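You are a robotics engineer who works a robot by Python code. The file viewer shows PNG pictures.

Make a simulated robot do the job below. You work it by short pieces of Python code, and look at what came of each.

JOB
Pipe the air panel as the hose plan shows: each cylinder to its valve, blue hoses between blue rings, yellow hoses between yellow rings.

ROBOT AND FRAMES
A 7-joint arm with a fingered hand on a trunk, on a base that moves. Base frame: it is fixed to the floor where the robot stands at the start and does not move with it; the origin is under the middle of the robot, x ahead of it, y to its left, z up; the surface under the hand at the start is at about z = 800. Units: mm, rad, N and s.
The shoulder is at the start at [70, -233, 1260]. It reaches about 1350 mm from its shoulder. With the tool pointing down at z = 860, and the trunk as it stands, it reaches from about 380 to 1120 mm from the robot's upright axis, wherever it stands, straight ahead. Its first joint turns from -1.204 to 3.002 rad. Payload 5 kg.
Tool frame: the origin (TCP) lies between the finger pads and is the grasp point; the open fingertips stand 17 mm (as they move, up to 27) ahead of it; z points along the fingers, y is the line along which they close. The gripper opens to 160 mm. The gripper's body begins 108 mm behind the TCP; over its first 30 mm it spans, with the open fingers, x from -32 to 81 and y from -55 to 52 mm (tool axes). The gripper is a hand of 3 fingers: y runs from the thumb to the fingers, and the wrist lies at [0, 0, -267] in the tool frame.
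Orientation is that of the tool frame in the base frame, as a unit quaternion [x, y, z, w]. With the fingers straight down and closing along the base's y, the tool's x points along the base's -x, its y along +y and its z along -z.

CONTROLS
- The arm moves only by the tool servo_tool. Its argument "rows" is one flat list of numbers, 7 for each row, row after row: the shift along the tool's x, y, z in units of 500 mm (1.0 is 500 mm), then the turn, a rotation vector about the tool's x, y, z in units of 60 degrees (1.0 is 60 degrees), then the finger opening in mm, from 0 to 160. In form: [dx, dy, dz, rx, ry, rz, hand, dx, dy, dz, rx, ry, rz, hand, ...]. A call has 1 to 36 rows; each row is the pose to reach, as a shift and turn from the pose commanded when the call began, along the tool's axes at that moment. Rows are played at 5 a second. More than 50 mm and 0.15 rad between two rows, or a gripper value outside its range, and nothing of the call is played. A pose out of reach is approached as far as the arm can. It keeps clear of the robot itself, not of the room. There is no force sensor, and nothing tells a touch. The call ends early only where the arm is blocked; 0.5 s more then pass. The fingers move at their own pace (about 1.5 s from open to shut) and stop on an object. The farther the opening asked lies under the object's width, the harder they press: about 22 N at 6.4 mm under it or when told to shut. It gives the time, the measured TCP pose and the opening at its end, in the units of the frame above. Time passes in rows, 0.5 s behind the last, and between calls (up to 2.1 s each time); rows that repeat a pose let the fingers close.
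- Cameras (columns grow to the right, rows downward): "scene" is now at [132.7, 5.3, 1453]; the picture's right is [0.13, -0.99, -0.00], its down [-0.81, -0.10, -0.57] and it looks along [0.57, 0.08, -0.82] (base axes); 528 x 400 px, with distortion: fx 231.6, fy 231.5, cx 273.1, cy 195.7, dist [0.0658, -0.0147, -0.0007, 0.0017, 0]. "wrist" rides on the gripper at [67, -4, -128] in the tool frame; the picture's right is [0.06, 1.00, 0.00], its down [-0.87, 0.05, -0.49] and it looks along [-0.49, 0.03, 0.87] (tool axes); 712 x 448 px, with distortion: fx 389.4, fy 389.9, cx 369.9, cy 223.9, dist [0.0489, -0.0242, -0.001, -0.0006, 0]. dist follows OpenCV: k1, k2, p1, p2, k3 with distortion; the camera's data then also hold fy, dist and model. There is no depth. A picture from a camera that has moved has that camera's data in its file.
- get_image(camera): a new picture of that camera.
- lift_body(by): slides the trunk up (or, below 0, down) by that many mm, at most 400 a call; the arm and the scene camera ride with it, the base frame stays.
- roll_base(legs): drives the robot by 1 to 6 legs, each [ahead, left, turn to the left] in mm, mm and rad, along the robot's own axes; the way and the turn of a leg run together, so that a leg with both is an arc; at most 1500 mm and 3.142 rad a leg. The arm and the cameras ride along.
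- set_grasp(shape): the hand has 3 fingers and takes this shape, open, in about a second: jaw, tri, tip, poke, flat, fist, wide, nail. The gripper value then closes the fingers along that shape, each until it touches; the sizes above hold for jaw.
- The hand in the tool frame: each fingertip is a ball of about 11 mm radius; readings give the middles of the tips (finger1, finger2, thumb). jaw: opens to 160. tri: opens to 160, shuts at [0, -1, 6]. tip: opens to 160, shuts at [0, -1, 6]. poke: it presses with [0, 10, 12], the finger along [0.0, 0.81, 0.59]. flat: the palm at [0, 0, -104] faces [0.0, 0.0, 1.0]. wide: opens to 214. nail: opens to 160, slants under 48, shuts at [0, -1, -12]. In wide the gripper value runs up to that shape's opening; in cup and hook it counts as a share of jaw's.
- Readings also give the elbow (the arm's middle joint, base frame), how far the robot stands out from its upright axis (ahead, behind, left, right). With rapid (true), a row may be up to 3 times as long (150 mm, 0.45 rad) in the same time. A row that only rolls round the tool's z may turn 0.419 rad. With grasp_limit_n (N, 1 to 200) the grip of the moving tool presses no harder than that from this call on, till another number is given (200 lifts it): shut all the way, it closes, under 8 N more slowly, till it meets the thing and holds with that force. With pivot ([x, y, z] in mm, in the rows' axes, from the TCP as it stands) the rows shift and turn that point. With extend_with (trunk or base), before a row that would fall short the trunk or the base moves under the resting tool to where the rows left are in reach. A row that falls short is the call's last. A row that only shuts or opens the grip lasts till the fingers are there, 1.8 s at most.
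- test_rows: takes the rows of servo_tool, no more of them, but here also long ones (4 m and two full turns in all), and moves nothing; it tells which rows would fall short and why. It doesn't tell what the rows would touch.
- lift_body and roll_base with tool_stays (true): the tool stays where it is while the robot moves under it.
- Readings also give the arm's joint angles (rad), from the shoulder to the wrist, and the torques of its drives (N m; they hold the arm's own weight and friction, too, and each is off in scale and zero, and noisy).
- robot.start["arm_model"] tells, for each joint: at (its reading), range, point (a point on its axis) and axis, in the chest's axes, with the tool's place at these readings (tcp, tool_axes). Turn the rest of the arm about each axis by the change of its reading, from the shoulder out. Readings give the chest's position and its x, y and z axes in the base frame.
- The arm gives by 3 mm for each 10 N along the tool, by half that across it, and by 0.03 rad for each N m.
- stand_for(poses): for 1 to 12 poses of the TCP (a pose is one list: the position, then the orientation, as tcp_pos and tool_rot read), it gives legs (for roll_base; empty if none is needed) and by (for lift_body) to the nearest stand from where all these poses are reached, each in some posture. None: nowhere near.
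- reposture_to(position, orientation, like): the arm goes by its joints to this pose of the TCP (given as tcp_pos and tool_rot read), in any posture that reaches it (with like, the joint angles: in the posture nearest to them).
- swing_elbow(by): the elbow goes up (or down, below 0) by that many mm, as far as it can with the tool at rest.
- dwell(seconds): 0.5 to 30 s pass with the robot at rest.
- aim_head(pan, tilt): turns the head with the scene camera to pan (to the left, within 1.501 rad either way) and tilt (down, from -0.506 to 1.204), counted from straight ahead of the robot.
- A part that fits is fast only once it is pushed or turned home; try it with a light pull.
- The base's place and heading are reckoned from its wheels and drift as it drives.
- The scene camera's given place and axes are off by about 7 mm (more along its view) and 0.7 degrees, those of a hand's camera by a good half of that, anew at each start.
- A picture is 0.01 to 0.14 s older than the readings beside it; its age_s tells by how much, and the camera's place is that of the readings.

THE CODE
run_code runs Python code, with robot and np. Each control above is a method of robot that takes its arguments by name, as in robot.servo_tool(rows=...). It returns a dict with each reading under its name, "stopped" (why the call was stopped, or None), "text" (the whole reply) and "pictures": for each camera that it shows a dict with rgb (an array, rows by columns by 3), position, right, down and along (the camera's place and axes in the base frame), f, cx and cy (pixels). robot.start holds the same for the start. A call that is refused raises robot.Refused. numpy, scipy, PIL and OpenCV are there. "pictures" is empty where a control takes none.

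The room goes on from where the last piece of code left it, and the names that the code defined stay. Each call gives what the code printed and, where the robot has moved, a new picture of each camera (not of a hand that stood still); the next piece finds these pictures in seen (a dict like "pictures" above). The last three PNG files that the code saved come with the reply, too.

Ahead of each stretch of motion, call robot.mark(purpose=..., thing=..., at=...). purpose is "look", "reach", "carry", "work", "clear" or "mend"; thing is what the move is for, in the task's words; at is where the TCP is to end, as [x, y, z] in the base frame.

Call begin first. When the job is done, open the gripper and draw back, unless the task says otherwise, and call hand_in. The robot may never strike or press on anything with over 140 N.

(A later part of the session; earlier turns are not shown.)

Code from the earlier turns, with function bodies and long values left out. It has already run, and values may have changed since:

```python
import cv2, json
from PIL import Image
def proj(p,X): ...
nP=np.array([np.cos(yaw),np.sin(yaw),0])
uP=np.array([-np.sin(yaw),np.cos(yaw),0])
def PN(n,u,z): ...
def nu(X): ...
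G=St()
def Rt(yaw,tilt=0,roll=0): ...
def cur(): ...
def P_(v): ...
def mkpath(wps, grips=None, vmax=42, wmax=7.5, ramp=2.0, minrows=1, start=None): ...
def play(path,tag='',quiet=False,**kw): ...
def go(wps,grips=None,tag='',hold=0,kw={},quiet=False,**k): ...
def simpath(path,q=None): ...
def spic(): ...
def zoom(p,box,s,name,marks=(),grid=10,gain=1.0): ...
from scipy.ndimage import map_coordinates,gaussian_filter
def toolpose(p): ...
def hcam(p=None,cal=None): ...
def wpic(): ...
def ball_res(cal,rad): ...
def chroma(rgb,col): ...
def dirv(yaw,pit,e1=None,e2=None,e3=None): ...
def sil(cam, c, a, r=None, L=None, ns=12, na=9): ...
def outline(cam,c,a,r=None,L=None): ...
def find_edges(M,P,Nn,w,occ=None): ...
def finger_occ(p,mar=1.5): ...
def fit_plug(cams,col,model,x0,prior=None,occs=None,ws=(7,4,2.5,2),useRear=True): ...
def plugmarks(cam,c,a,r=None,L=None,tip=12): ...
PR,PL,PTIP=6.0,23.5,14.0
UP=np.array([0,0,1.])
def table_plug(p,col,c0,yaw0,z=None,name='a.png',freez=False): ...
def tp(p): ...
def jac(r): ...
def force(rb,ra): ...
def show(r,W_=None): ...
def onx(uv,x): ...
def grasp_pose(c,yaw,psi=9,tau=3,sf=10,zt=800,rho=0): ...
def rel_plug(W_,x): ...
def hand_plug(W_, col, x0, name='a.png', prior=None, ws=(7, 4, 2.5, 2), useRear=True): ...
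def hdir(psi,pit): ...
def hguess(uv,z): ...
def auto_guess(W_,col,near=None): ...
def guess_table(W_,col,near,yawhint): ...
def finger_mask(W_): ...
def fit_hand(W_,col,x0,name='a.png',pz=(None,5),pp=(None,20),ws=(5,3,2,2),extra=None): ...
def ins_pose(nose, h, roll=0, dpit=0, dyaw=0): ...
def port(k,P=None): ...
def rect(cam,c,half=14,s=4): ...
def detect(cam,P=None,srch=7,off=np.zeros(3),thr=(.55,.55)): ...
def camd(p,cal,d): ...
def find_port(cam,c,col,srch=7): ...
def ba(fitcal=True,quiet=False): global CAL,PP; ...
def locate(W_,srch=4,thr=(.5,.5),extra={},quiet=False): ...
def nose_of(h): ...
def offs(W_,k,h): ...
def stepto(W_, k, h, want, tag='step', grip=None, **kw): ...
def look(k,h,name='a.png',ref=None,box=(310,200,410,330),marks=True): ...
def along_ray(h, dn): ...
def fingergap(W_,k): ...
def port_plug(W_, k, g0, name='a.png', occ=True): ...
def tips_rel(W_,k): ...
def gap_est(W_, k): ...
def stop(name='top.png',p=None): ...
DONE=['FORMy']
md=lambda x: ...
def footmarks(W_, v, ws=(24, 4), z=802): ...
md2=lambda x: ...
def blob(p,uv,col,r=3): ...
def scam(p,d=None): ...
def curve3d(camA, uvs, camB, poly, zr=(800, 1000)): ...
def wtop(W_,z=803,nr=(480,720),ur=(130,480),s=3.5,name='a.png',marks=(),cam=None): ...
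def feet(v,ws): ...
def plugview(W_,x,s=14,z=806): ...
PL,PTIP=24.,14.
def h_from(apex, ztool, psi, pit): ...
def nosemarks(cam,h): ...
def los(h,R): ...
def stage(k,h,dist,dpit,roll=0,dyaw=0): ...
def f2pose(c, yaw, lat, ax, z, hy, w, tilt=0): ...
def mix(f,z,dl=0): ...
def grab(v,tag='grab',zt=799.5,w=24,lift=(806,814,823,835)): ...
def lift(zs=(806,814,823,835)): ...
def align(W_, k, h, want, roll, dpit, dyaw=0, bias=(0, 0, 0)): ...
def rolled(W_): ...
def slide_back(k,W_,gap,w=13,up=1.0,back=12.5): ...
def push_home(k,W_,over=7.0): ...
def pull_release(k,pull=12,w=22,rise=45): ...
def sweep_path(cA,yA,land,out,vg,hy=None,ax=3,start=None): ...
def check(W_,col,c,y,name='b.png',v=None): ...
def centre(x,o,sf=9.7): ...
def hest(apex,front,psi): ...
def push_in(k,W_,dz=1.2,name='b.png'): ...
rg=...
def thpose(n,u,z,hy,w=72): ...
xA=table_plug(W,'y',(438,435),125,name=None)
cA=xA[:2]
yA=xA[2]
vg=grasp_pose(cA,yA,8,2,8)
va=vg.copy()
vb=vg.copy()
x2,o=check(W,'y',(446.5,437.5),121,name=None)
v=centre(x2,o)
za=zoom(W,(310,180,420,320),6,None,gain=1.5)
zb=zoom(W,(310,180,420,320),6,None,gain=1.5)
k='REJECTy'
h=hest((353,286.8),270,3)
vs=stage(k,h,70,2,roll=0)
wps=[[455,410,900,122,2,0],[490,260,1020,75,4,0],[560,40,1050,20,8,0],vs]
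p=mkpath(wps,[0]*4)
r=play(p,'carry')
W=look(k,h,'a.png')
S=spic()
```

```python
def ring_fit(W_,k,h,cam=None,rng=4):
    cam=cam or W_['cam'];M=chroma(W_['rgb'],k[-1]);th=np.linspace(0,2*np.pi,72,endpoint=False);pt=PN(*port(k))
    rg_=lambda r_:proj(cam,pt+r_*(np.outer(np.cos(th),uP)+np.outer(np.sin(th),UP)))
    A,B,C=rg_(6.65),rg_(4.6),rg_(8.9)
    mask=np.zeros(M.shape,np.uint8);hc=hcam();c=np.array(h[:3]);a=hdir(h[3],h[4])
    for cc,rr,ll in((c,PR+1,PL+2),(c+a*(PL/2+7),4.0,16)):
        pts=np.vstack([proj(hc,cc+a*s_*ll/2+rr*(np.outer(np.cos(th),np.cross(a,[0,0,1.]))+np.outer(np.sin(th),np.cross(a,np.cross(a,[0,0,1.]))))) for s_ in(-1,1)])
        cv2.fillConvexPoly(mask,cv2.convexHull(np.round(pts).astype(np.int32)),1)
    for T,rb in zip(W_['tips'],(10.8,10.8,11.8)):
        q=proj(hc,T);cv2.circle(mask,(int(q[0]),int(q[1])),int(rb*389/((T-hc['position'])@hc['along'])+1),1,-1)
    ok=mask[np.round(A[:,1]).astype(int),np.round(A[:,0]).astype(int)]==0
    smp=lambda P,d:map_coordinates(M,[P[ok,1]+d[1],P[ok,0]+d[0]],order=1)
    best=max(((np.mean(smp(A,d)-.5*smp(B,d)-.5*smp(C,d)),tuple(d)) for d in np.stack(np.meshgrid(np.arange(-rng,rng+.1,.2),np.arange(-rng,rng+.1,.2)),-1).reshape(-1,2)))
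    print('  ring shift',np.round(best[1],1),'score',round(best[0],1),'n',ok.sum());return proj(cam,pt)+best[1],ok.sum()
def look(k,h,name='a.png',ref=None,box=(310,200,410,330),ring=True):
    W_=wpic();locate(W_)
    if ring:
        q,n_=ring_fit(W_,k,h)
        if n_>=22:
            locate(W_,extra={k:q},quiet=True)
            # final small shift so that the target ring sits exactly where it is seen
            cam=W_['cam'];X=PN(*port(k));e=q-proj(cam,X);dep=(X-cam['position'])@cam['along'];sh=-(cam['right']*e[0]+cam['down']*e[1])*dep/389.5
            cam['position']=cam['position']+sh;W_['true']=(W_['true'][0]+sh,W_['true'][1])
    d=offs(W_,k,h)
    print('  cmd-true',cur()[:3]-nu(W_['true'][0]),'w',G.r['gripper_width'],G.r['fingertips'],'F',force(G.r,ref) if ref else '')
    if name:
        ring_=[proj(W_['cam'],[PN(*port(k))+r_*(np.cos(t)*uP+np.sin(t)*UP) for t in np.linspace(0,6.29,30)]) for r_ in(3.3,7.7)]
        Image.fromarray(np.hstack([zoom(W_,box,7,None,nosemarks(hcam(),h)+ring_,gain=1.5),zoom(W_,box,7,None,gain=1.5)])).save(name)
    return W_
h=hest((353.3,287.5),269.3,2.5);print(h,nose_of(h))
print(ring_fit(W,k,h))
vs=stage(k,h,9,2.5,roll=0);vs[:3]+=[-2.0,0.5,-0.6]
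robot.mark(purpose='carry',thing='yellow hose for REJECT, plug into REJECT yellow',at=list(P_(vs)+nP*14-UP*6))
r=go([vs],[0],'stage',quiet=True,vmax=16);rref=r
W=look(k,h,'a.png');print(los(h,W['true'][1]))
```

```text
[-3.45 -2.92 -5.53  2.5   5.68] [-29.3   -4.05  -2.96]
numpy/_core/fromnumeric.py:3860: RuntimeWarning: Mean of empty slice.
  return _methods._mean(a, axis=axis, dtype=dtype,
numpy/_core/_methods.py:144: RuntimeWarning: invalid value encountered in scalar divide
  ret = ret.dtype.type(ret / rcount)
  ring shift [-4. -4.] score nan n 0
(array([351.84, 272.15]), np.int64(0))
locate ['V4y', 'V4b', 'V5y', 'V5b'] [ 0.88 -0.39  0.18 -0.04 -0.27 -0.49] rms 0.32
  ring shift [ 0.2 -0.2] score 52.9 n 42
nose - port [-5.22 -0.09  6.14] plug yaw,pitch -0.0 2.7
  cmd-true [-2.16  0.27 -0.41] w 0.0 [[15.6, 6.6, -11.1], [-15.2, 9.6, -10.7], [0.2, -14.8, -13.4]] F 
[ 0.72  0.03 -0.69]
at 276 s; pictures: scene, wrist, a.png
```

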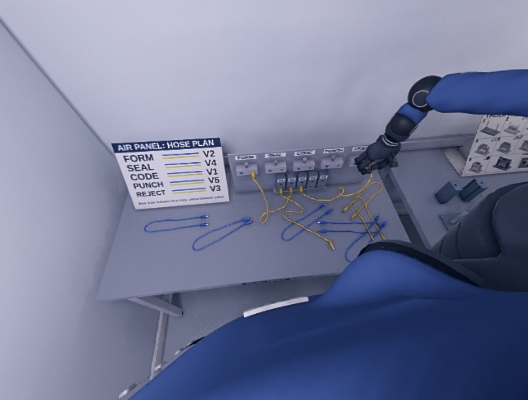

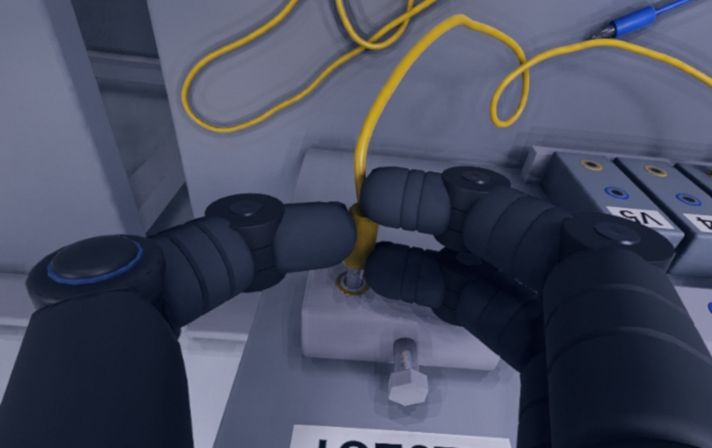

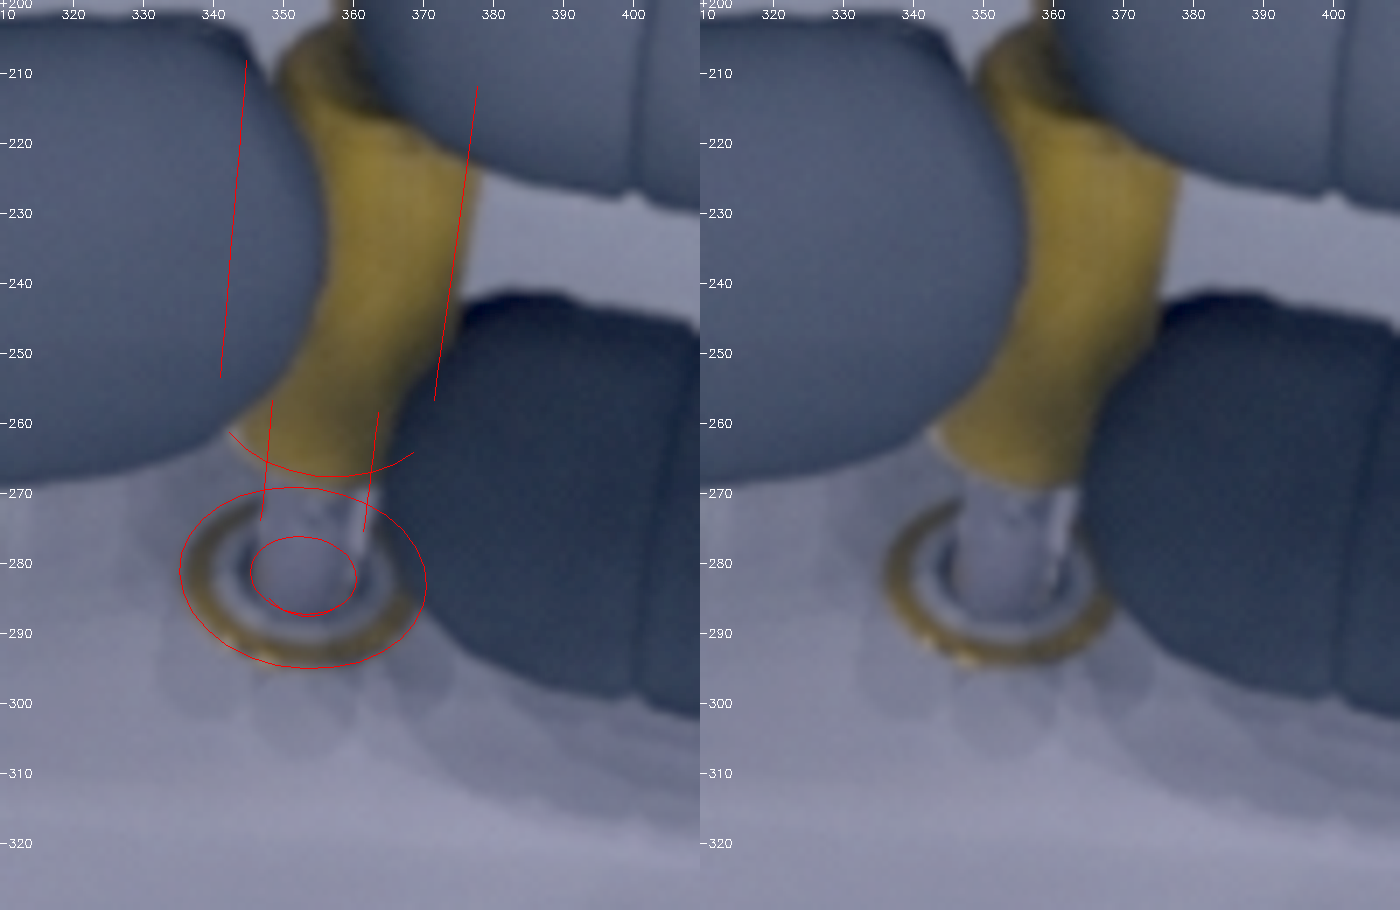

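```python
def enter(k,W_,h,deep=1.2):
    L=los(h,W_['true'][1]);stepto(W_,k,h,np.array([1.0,0,0])+L*deep,vmax=5,ramp=1)
    W_=look(k,h,'a.png',rref);fingergap(W_,k);return W_
h=hest((353.3,288),269.4,2.5)
W=enter(k,W,h)
```

```text
locate ['V4y', 'V5y', 'V5b'] [ 0.2  -0.89 -0.01 -0.56  0.03 -0.16] rms 0.29
  ring shift [-0.2 -0.8] score 54.2 n 39
nose - port [ 1.99 -0.36 -0.55] plug yaw,pitch 0.0 3.3
  cmd-true [-2.28  0.7  -0.7 ] w 0.0 [[15.6, 6.6, -11.1], [-15.2, 9.6, -10.7], [0.2, -14.8, -13.4]] F [-1.65  1.95 -0.94]
  tips to face [34.0, 3.7, 16.9]
at 277 s; pictures: scene, wrist, a.png
```

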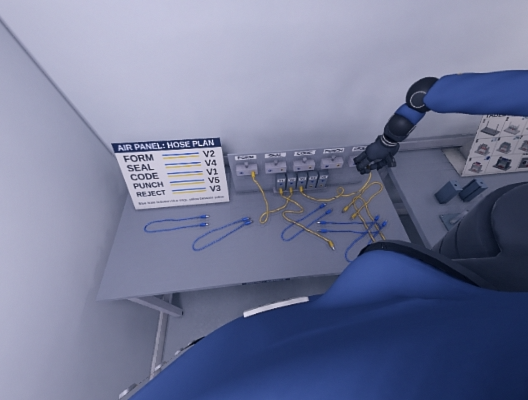

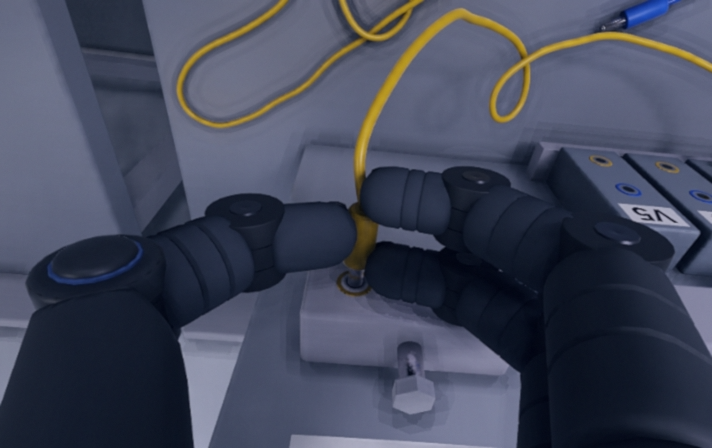

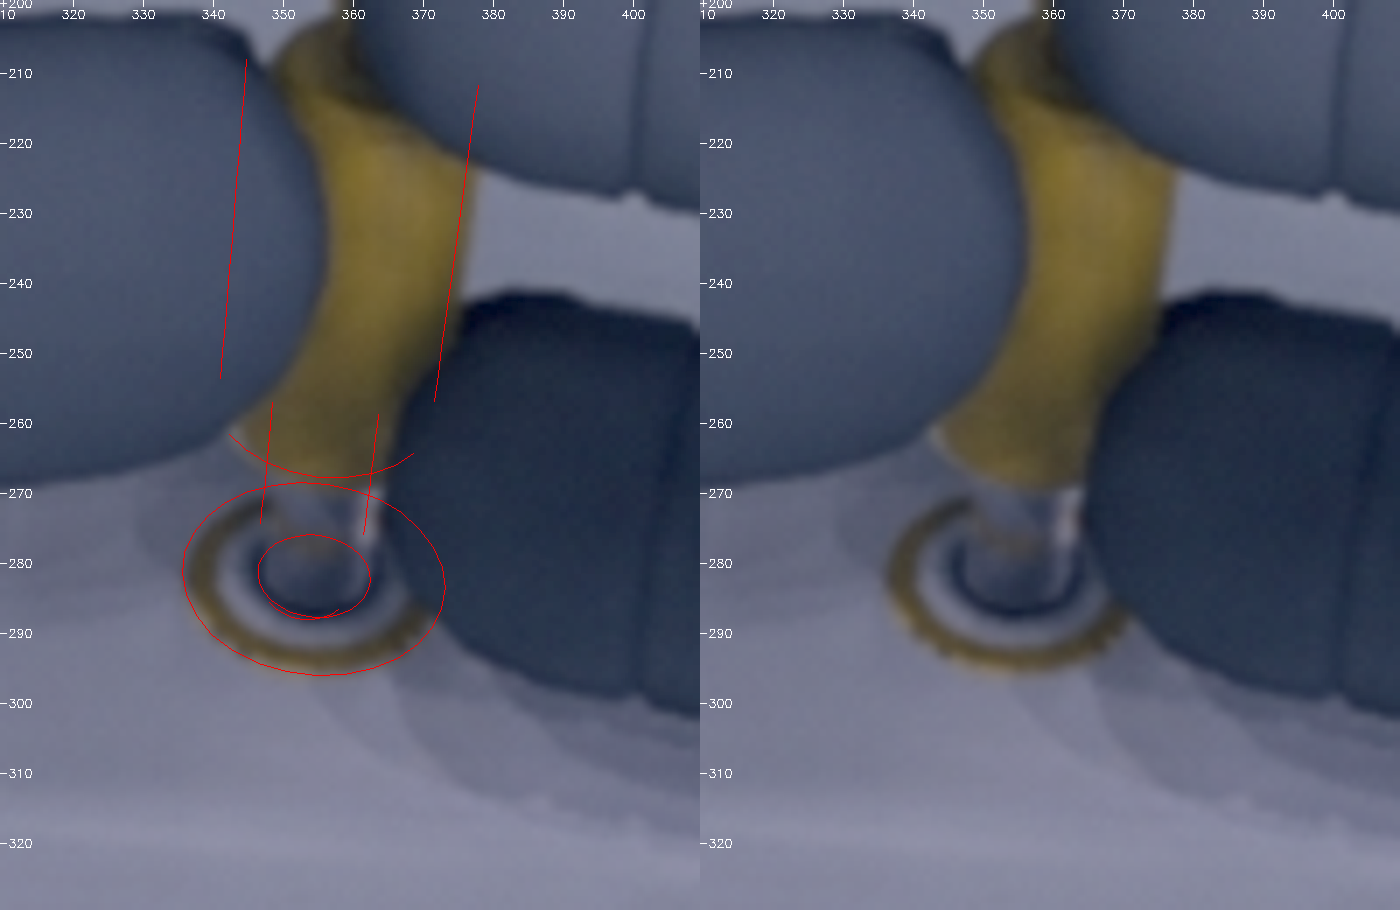

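```python
def push_in(k,W_,dz=1.0,name='b.png',extra=0.4):
    o=tips_rel(W_,k);ey,ez=rolled(W_);v=cur();d=-o[1,0]-10.2+extra+1.5;v[:3]+=np.array([d,0,0])+ez*dz;print('push in',round(d,1))
    go([v],None,'push',quiet=True,vmax=4,ramp=1)
    W_=look(k,h,name,rref);g=gap_est(W_,k);print('gap',g);tips_rel(W_,k);return W_,g
W,g=push_in(k,W,name='a.png',extra=1.0)
```

```text
tips rel port [[-44.1, 7.6, 0.6], [-13.8, 12.4, 4.7], [-28.0, -12.9, 5.2]]
push in 6.1
locate ['V4y', 'V5y', 'V5b'] [ 0.66 -0.05  0.16 -0.27 -0.38 -0.48] rms 0.28
  ring shift [0.4 0.8] score 39.3 n 14
nose - port [ 7.48 -0.41  0.18] plug yaw,pitch 0.1 3.2
  cmd-true [-1.63  0.77 -0.46] w 0.0 [[15.6, 6.6, -11.1], [-14.3, 10.5, -10.9], [0.2, -14.8, -13.4]] F [-2.51  1.32 -3.35]
gap 7.5
  tips rel port [[-38.7, 7.5, 1.4], [-9.3, 13.2, 5.5], [-22.5, -13.0, 6.0]]
at 278 s; pictures: scene, wrist, a.png
```

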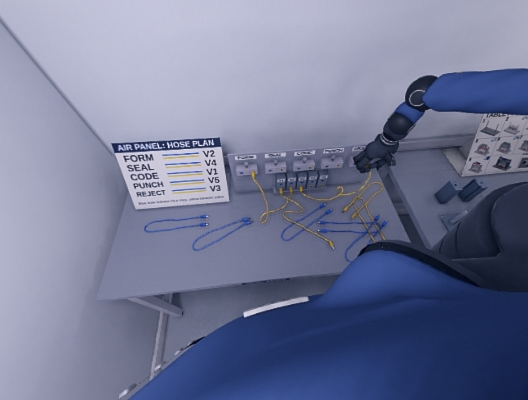

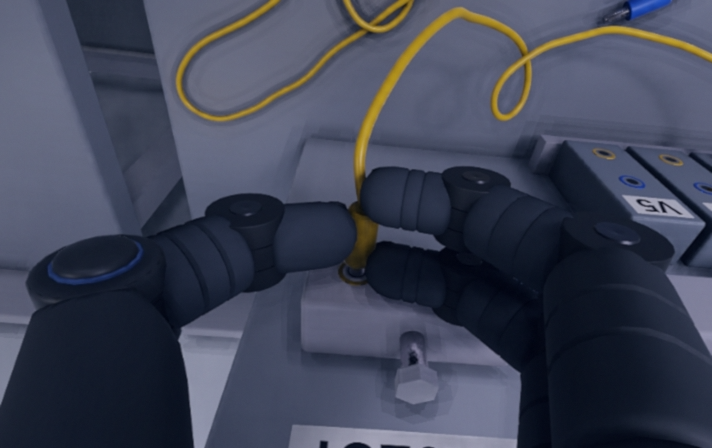

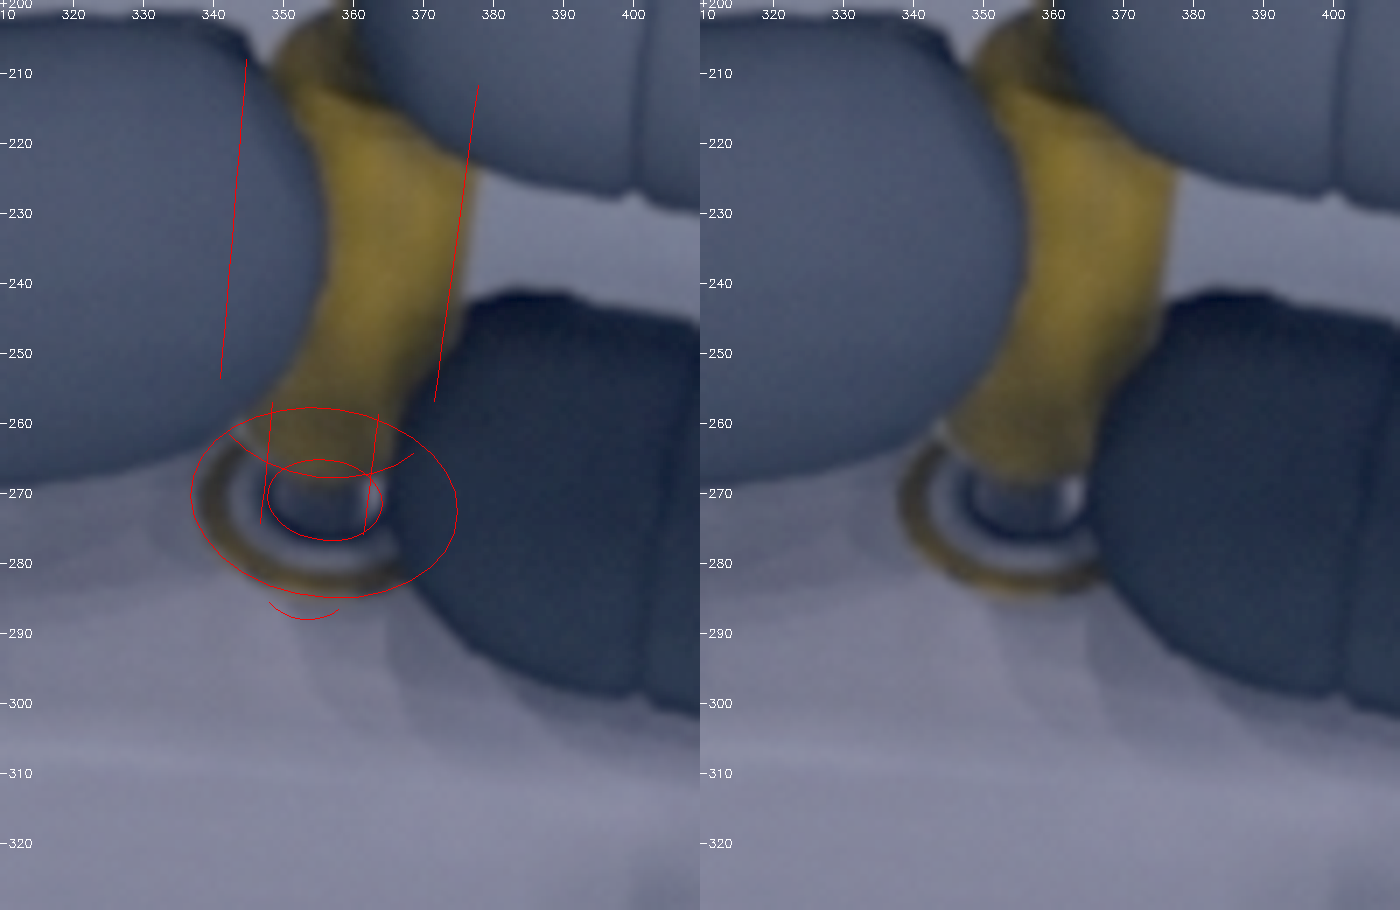

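```python
def seat(k,W_,thing,up=1.5,gap=7.5):
    global rg
    robot.mark(purpose='work',thing=thing,at=list(PN(*(port(k)+[-31,0,-10]))))
    rg=slide_back(k,W_,gap,up=up)
    W_=look(k,h,None,rref,ring=False);x=port_plug(W_,k,7.5,name='b.png')
    if not(4<x[0]<10.5 and np.std(G.fit.fun)<2): print('NOT pushing');return W_
    push_home(k,W_);W_=look(k,h,'a.png',rg,ring=False);print(gap_est(W_,k));tips_rel(W_,k);return W_
W=seat(k,W,'yellow hose for REJECT, push plug home in REJECT yellow')
S=spic();wtop(S,804,(300,760),(-230,760),1.5,'top.png',cam=scam(S))
```

```text
tips rel port [[-38.7, 7.5, 1.4], [-9.3, 13.2, 5.5], [-22.5, -13.0, 6.0]]
slide -22.2 -1.1 -4.4
nose - port [-14.13  -1.06  -5.64] plug yaw,pitch 0.1 3.4
  cmd-true [-2.23  0.32  1.03] w 13.3 [[14.8, 17.3, -12.0], [-14.3, 16.3, -12.7], [0.1, -18.6, -12.5]] F [ 0.47  2.33 -1.39]
REJECTy gap [ 5.47 -0.06  0.66  0.11 -4.46] rms 2.94 n 35
NOT pushing
at 279 s; pictures: scene, wrist, b.png, top.png
```

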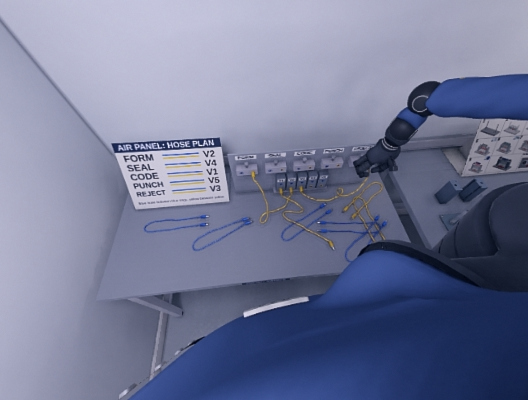

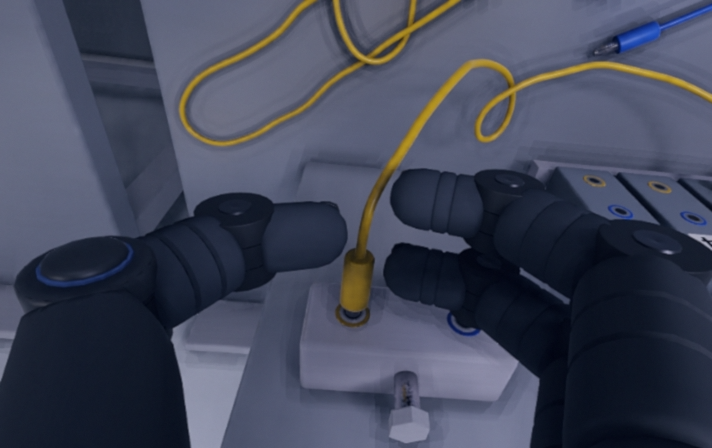

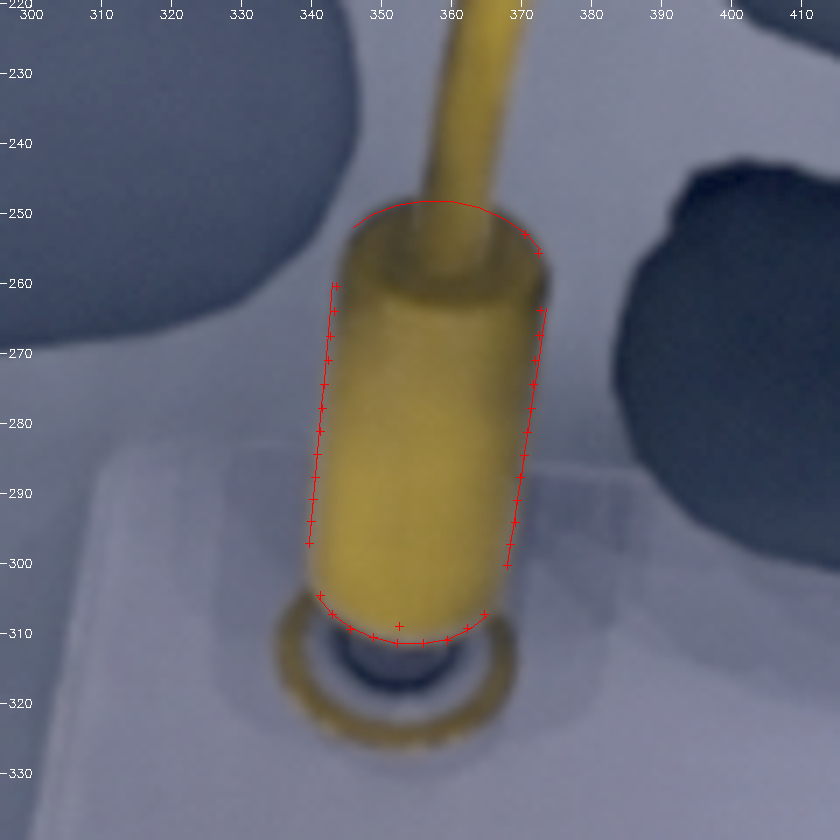

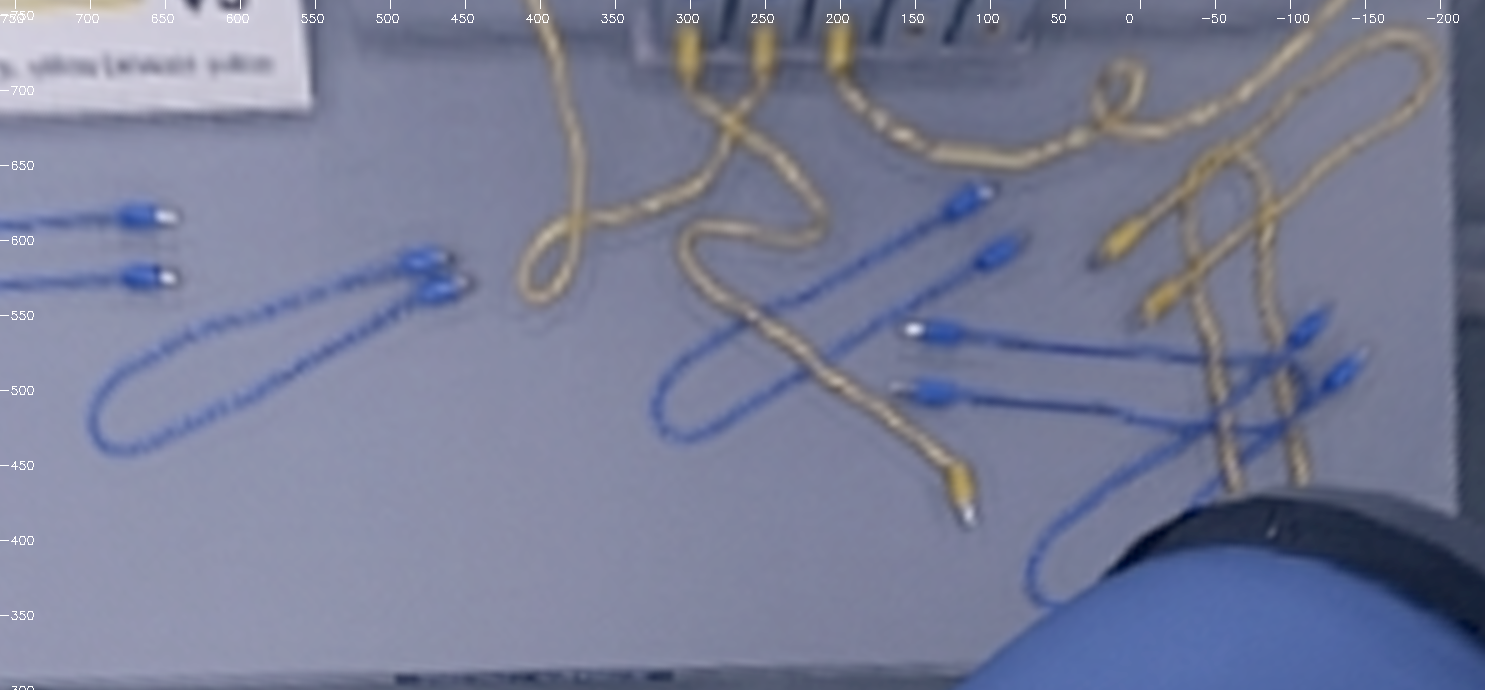

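```python
_loc0=locate if '_loc0' not in globals() else _loc0
def locate(W_,srch=4,thr=(.5,.5),extra={},quiet=False):
    t=_loc0(W_,srch,thr,extra,quiet)
    if len(W_['det'])<2: t=_loc0(W_,8,(.45,.45),extra,quiet)
    return t
W=look(k,h,None,rref,ring=False);x=port_plug(W,k,7.5,name=None);o=tips_rel(W,k)
if -47<o[2,0]<-41:
    push_home(k,W);W=look(k,h,'a.png',rg,ring=False);print(gap_est(W,k));tips_rel(W,k)
```

```text
locate ['V4y', 'V4b', 'V5y', 'V5b'] [ 1.26 -0.5   1.82  0.22 -0.47 -0.45] rms 0.64
nose - port [-12.73  -1.13  -3.77] plug yaw,pitch 0.0 3.4
  cmd-true [-3.63  0.37 -0.83] w 13.3 [[14.8, 17.3, -12.0], [-14.3, 16.3, -12.7], [0.1, -18.6, -12.5]] F [ 0.47  2.33 -1.39]
REJECTy gap [ 3.81 -0.09  1.03  0.04 -2.83] rms 1.95 n 35
  tips rel port [[-58.8, 17.6, -1.7], [-30.1, 18.3, 3.2], [-42.3, -17.4, 1.1]]
  tips rel port [[-58.8, 17.6, -1.7], [-30.1, 18.3, 3.2], [-42.3, -17.4, 1.1]]
push 17.5
locate ['V4y', 'V5y', 'V5b'] [ 0.28 -1.31 -0.15 -0.38 -0.04 -0.4 ] rms 0.38
nose - port [-2.41 -1.35 -3.46] plug yaw,pitch 0.1 3.4
  cmd-true [ 3.59  0.63 -0.68] w 0.1 [[14.0, 4.9, -12.3], [-15.7, 12.4, -11.4], [0.1, -8.9, -12.5]] F [-16.56   0.39   2.5 ]
-1.4
  tips rel port [[-47.0, 5.0, -0.9], [-18.0, 14.2, 2.5], [-32.5, -8.0, 1.4]]
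at 282 s; pictures: scene, wrist, a.png
```

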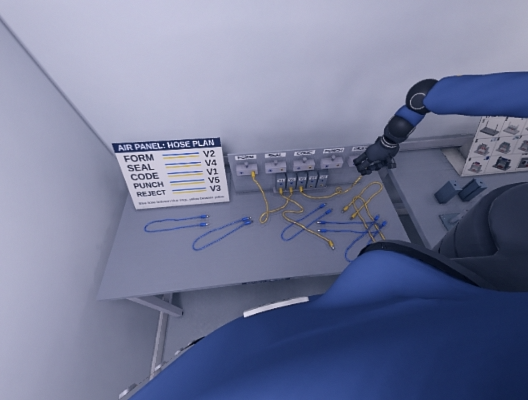

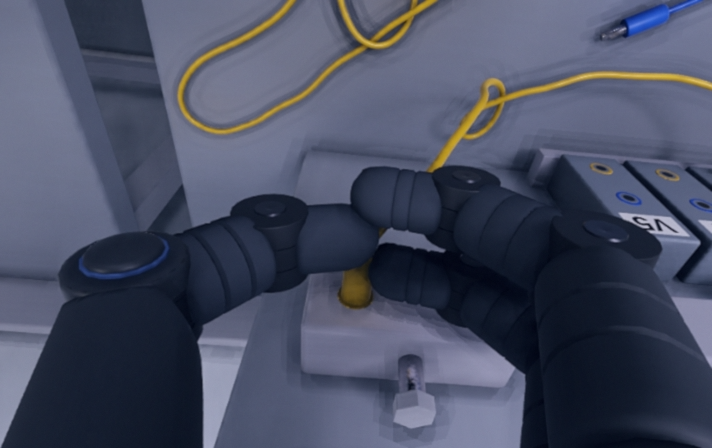

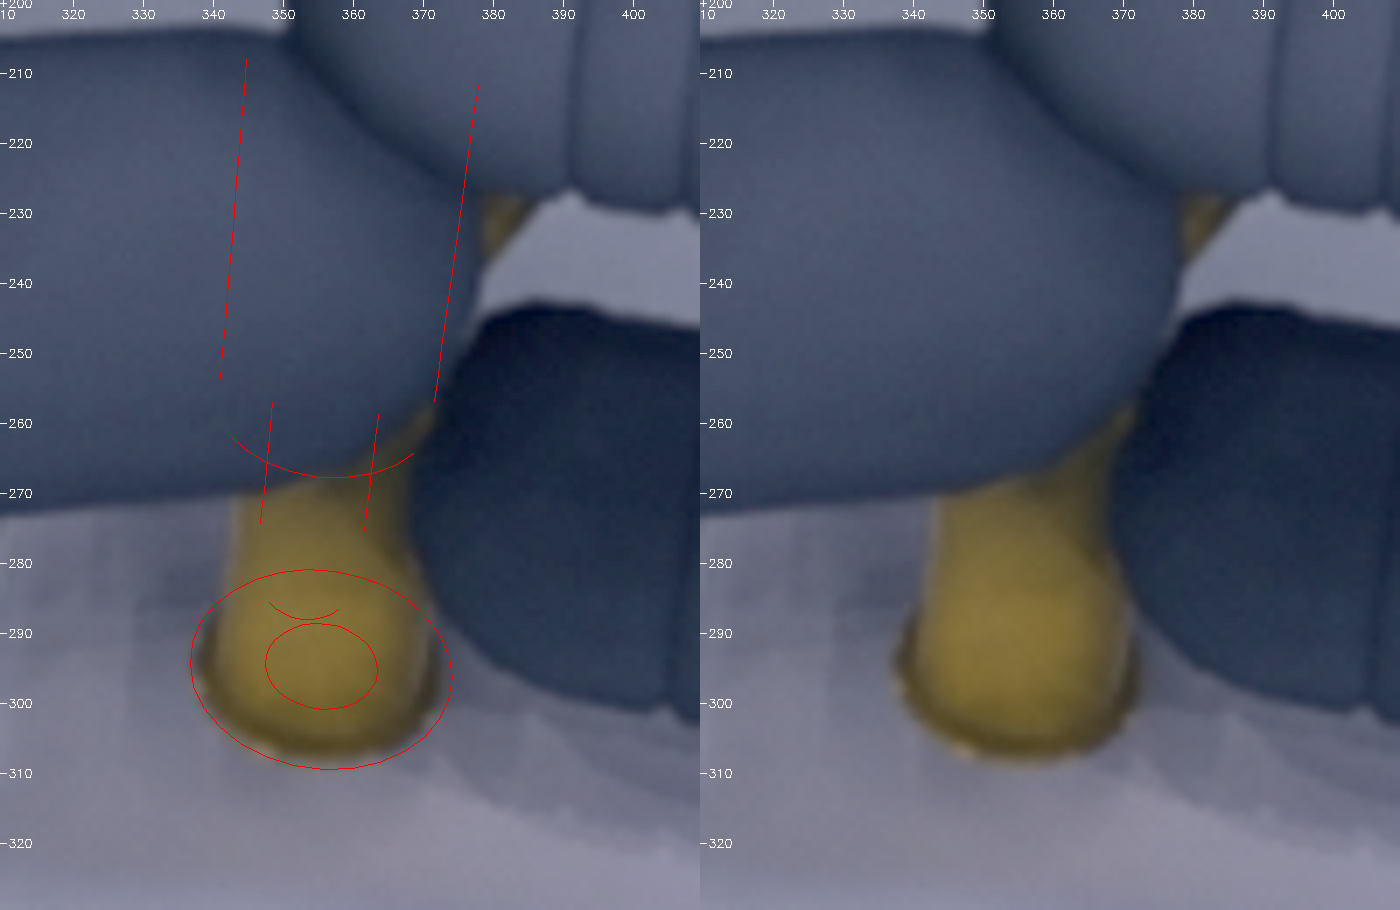

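```python
DONE.append('REJECTy')
def f2pose(c,yaw,lat,ax,z,hy,w,tilt=0,roll=0):
    # tool pose with finger2's tip at (lat, ax) in the frame of a plug at c with heading yaw; z is the TCP height it would have unrolled
    a=dirv(yaw,0);m=np.cross(UP,a);zt=6 if w>=70 else -12;F=PN(c[0],c[1],z-zt)+a*ax+m*lat
    p=nu(F-Rt(hy,tilt,roll)@np.array([-15,w/2+10.5,zt]));return np.array([*p,hy,tilt,roll])
cA=np.array([590,97.]);yA=-60
vl=f2pose(cA,yA,10,3,885,-57,72,0,-4);print(vl)
p1=pull_release('REJECTy')
p2=mkpath([[590,-20,1030,-12,6,0],[550,70,960,-45,1,-2],vl],[40,66,72],start=p1[-1][:6],vmax=36);p2[:,6]=np.maximum(p2[:,6],np.linspace(22,40,len(p2)));print(len(p2))
simpath(np.vstack([p1,p2]))
robot.mark(purpose='clear',thing='yellow hose for REJECT',at=list(P_(p1[-1])))
r=play(p1,'release',True);Wr=wpic();locate(Wr);x=port_plug(Wr,'REJECTy',0,name=None);Image.fromarray(Wr['rgb']).save('a.png')
robot.mark(purpose='reach',thing='blue hose for FORM',at=list(P_(vl)))
r=play(p2,'to b3');r0=r
W=wpic();W81=W;wtop(W,806,(480,700),(0,220),4.4,'b.png')
```

```text
[553.44  86.95 888.23 -57.     0.    -4.  ]
11
  ok [ 1.06  1.29 -1.69  2.03 -1.14 -0.35  2.  ] elbow [ 428.99 -248.79 1445.11]
locate ['V4y', 'V4b', 'V5y', 'V5b'] [ 0.43 -0.32  0.14 -0.05 -0.25 -0.47] rms 0.23
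REJECTy gap [-1.95 -1.68  3.83 -0.1  -0.07] rms 0.84 n 37
t 286.7 nuz [554.61  85.87 888.1 ] ytr [-56.82   0.17  -3.94] w 71.6 tips [[14.1, 47.4, 6.0], [-15.3, 45.6, 5.9], [0.1, -47.8, 3.9]] stopped None
   q [1.351, 1.281, -2.032, 2.063, -1.052, -0.333, 2.035] tau [24.7, 9.59, 14.28, -0.47, 0.15, 0.45, -0.43] elbow [ 449.16 -237.71 1481.4 ] trunk [-934.0, 6.0]
   err nuz [ 1.17 -1.08 -0.13] ang [0.18 0.17 0.06]
at 287 s; pictures: scene, wrist, a.png, b.png
```

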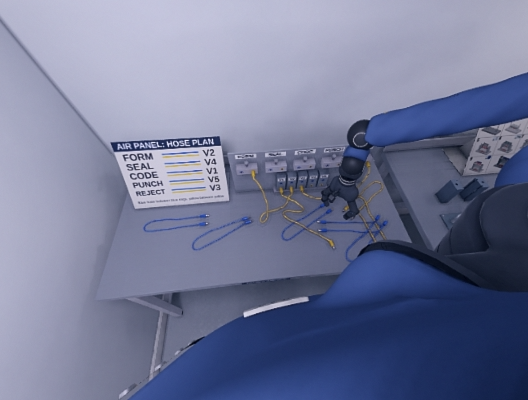

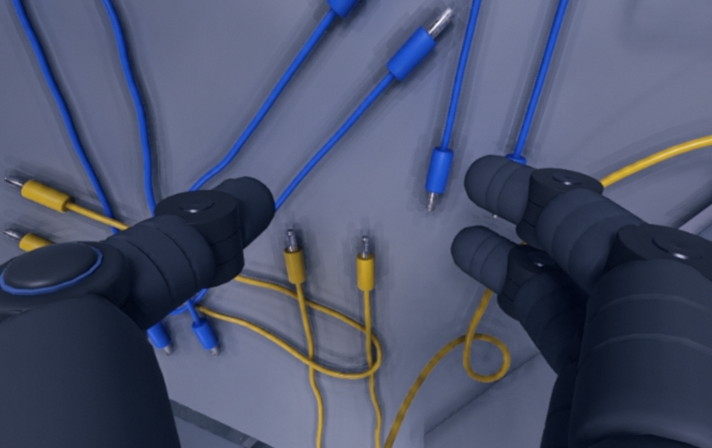

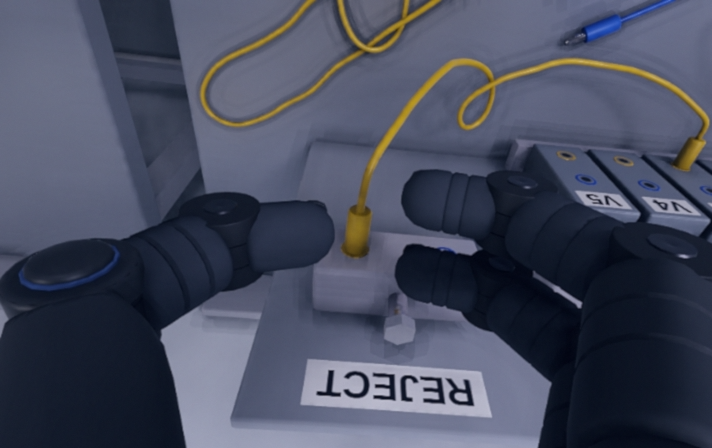

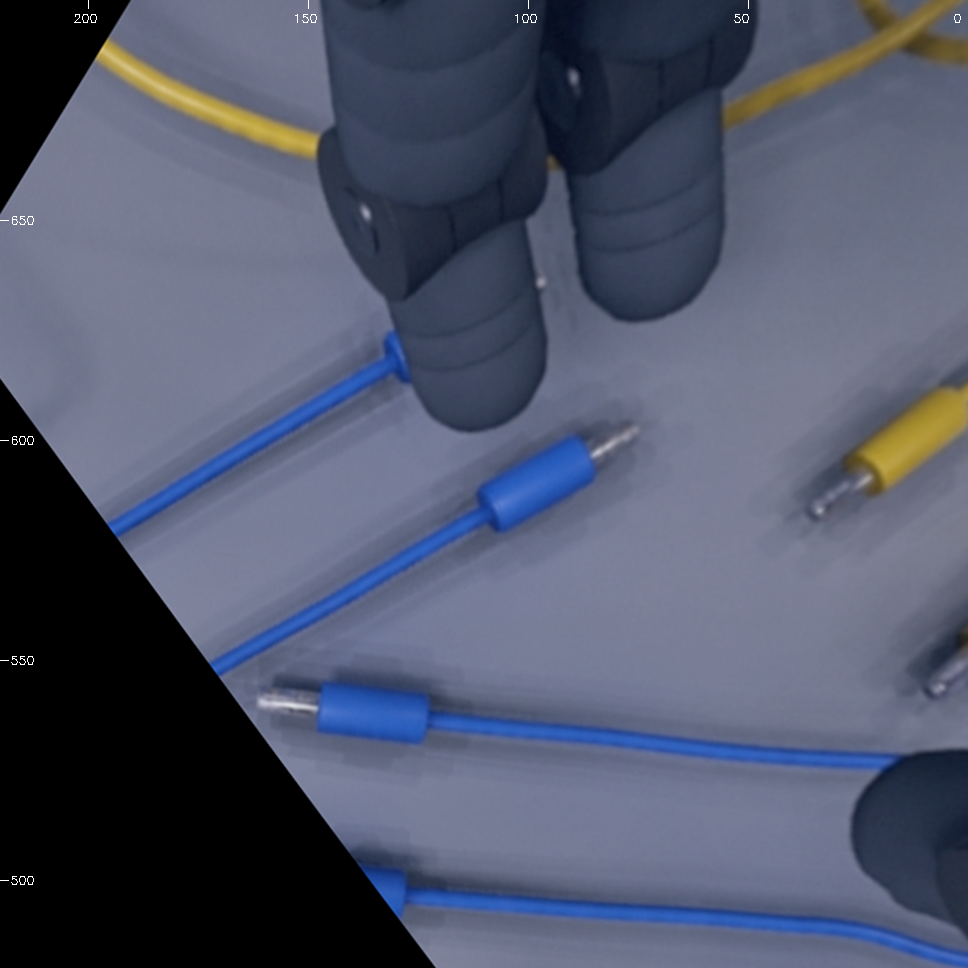

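```python
def sweep_path(cA,yA,land,out,vg,hy=None,ax=3,start=None,roll=0,clear=40):
    hy=yA+3 if hy is None else hy
    w1=f2pose(cA,yA,land,ax,836,hy,72,0,roll);w2=f2pose(cA,yA,land+2,ax,821,hy,72,0,roll);w3=f2pose(cA,yA,land+12,ax,820,hy,72,0,roll);w5=f2pose(cA,yA,out,ax,820,hy+1,72)
    wl=[w1,w2,w3]+([f2pose(cA,yA,clear,ax,820,hy,72,0,roll)] if roll and clear>land+14 else [])+[w5]
    p=mkpath(wl,[72]*len(wl),vmax=15,ramp=1.2,start=start,wmax=5)
    m_=nu(np.cross(UP,dirv(yA,0)))
    def mix(f,z,dl=0):
        v=w5+(vg-w5)*f;v[2]=z;v[:2]+=m_[:2]*dl;return v
    return np.vstack([p,np.r_[mix(.3,820),60],np.r_[mix(.7,818,-2),48],np.r_[mix(1,813,-2),36],np.r_[mix(1,808,-1),24],np.r_[mix(1,805),24]])
xA=table_plug(W,'b',(590,98),-62,name=None);cA=xA[:2];yA=xA[2];vg=grasp_pose(cA,yA,8,2,8);print(vg)
robot.mark(purpose='reach',thing='blue hose for FORM',at=list(P_(vg)))
r=play(sweep_path(cA,yA,19,59,vg,roll=-8,clear=40),'part+sink');W=wpic();x2,o=check(W,'b',cA,yA);print(force(r,r0))
```

```text
plug [589.99  98.36 -60.57 805.85  -0.03] rms 0.37 n 37
[585.07 105.45 800.89 -52.58   1.98  -0.28]
t 290.0 nuz [584.15 104.42 805.1 ] ytr [-52.25   2.01  -0.25] w 28.3 tips [[14.0, 24.1, -12.7], [-15.0, 23.6, -11.8], [0.9, -25.3, -14.3]] stopped None
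   q [1.22, 1.18, -2.037, 1.925, -0.862, -0.414, 1.885] tau [28.47, 12.75, 12.09, 0.3, 0.39, 0.36, -0.47] elbow [ 481.32 -201.73 1438.8 ] trunk [-928.0, 12.0]
   err nuz [-0.91 -1.03  0.1 ] ang [0.32 0.03 0.03]
plug [590.62  98.97 -60.55 804.51  -0.69] rms 0.93 n 37
s,lat,z of f1,f2,thumb [[38.4, 21.9, 18.1], [9.6, 25.6, 18.1], [18.4, -25.1, 20.3]] hand [586.4 106.5 805.9 -52.3   1.9  -0.2]
[ 1.65  3.58 -9.26]
at 290 s; pictures: scene, wrist, b.png
```

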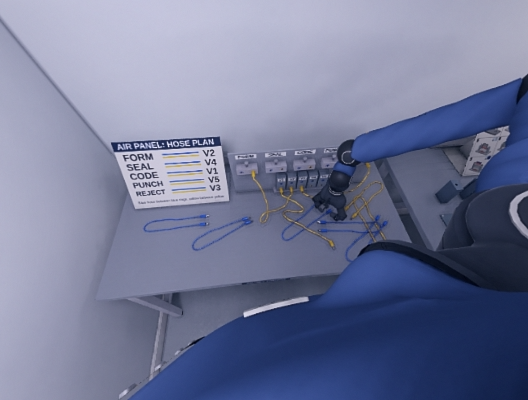

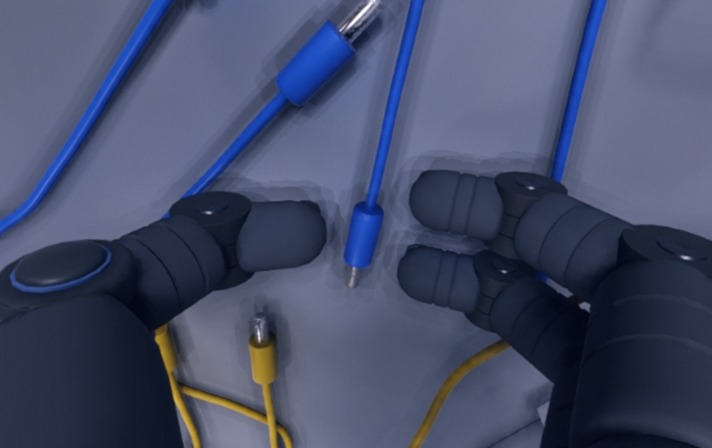

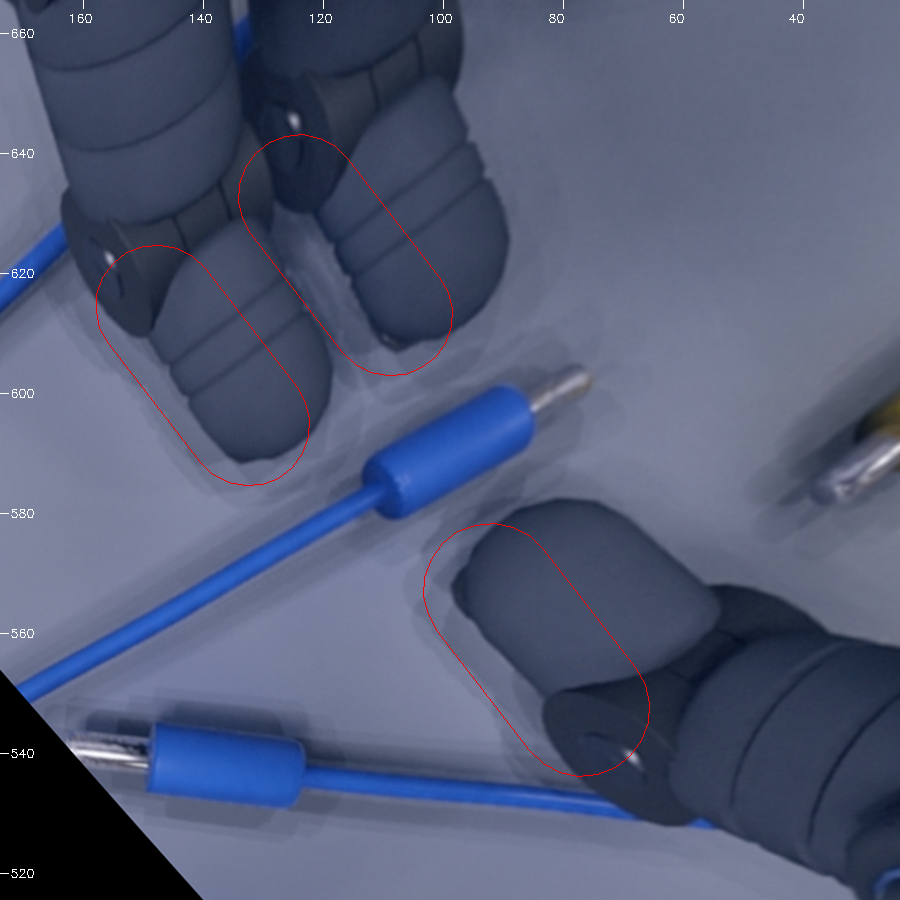

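```python
def grab_lift(v,thing,at):
    grab(v);W_=wpic();za=zoom(W_,(310,180,420,320),6,None,gain=1.5)
    robot.mark(purpose='carry',thing=thing,at=list(at))
    r=lift();W_=wpic();zb=zoom(W_,(310,180,420,320),6,None,gain=1.5);Image.fromarray(np.hstack([za,zb])).save('a.png');print(r['gripper_width'],r['fingertips']);return W_
W=grab_lift(centre(x2,o,10.8),'blue hose for FORM, plug to V2 blue',PN(625,258,930))
h=hest((356,294),275,3)
wps=[[540,20,865,-62,2,0],[490,-50,960,-60,2,0],[450,30,1190,-40,2,0],[410,270,1320,-15,3,0],[400,460,1290,0,4,0]]
p=mkpath(wps,[0]*5);print(len(p));q=simpath(p)
```

```text
closed 1.5 [[14.9, 7.8, -12.3], [-15.4, 10.9, -11.5], [0.3, -15.4, -12.7]] [586.45 105.43 800.4 ]
0.1 [[15.2, 6.1, -10.7], [-15.4, 10.9, -11.5], [0.3, -15.4, -12.7]]
25
  fail at [ 454.12   16.84 1170.23  -42.53    2.      0.      0.  ] [ 0.97  1.75 -1.08  2.48 -1.44 -0.01  1.83] 14.0 0.04
at 294 s; pictures: scene, wrist, a.png
```

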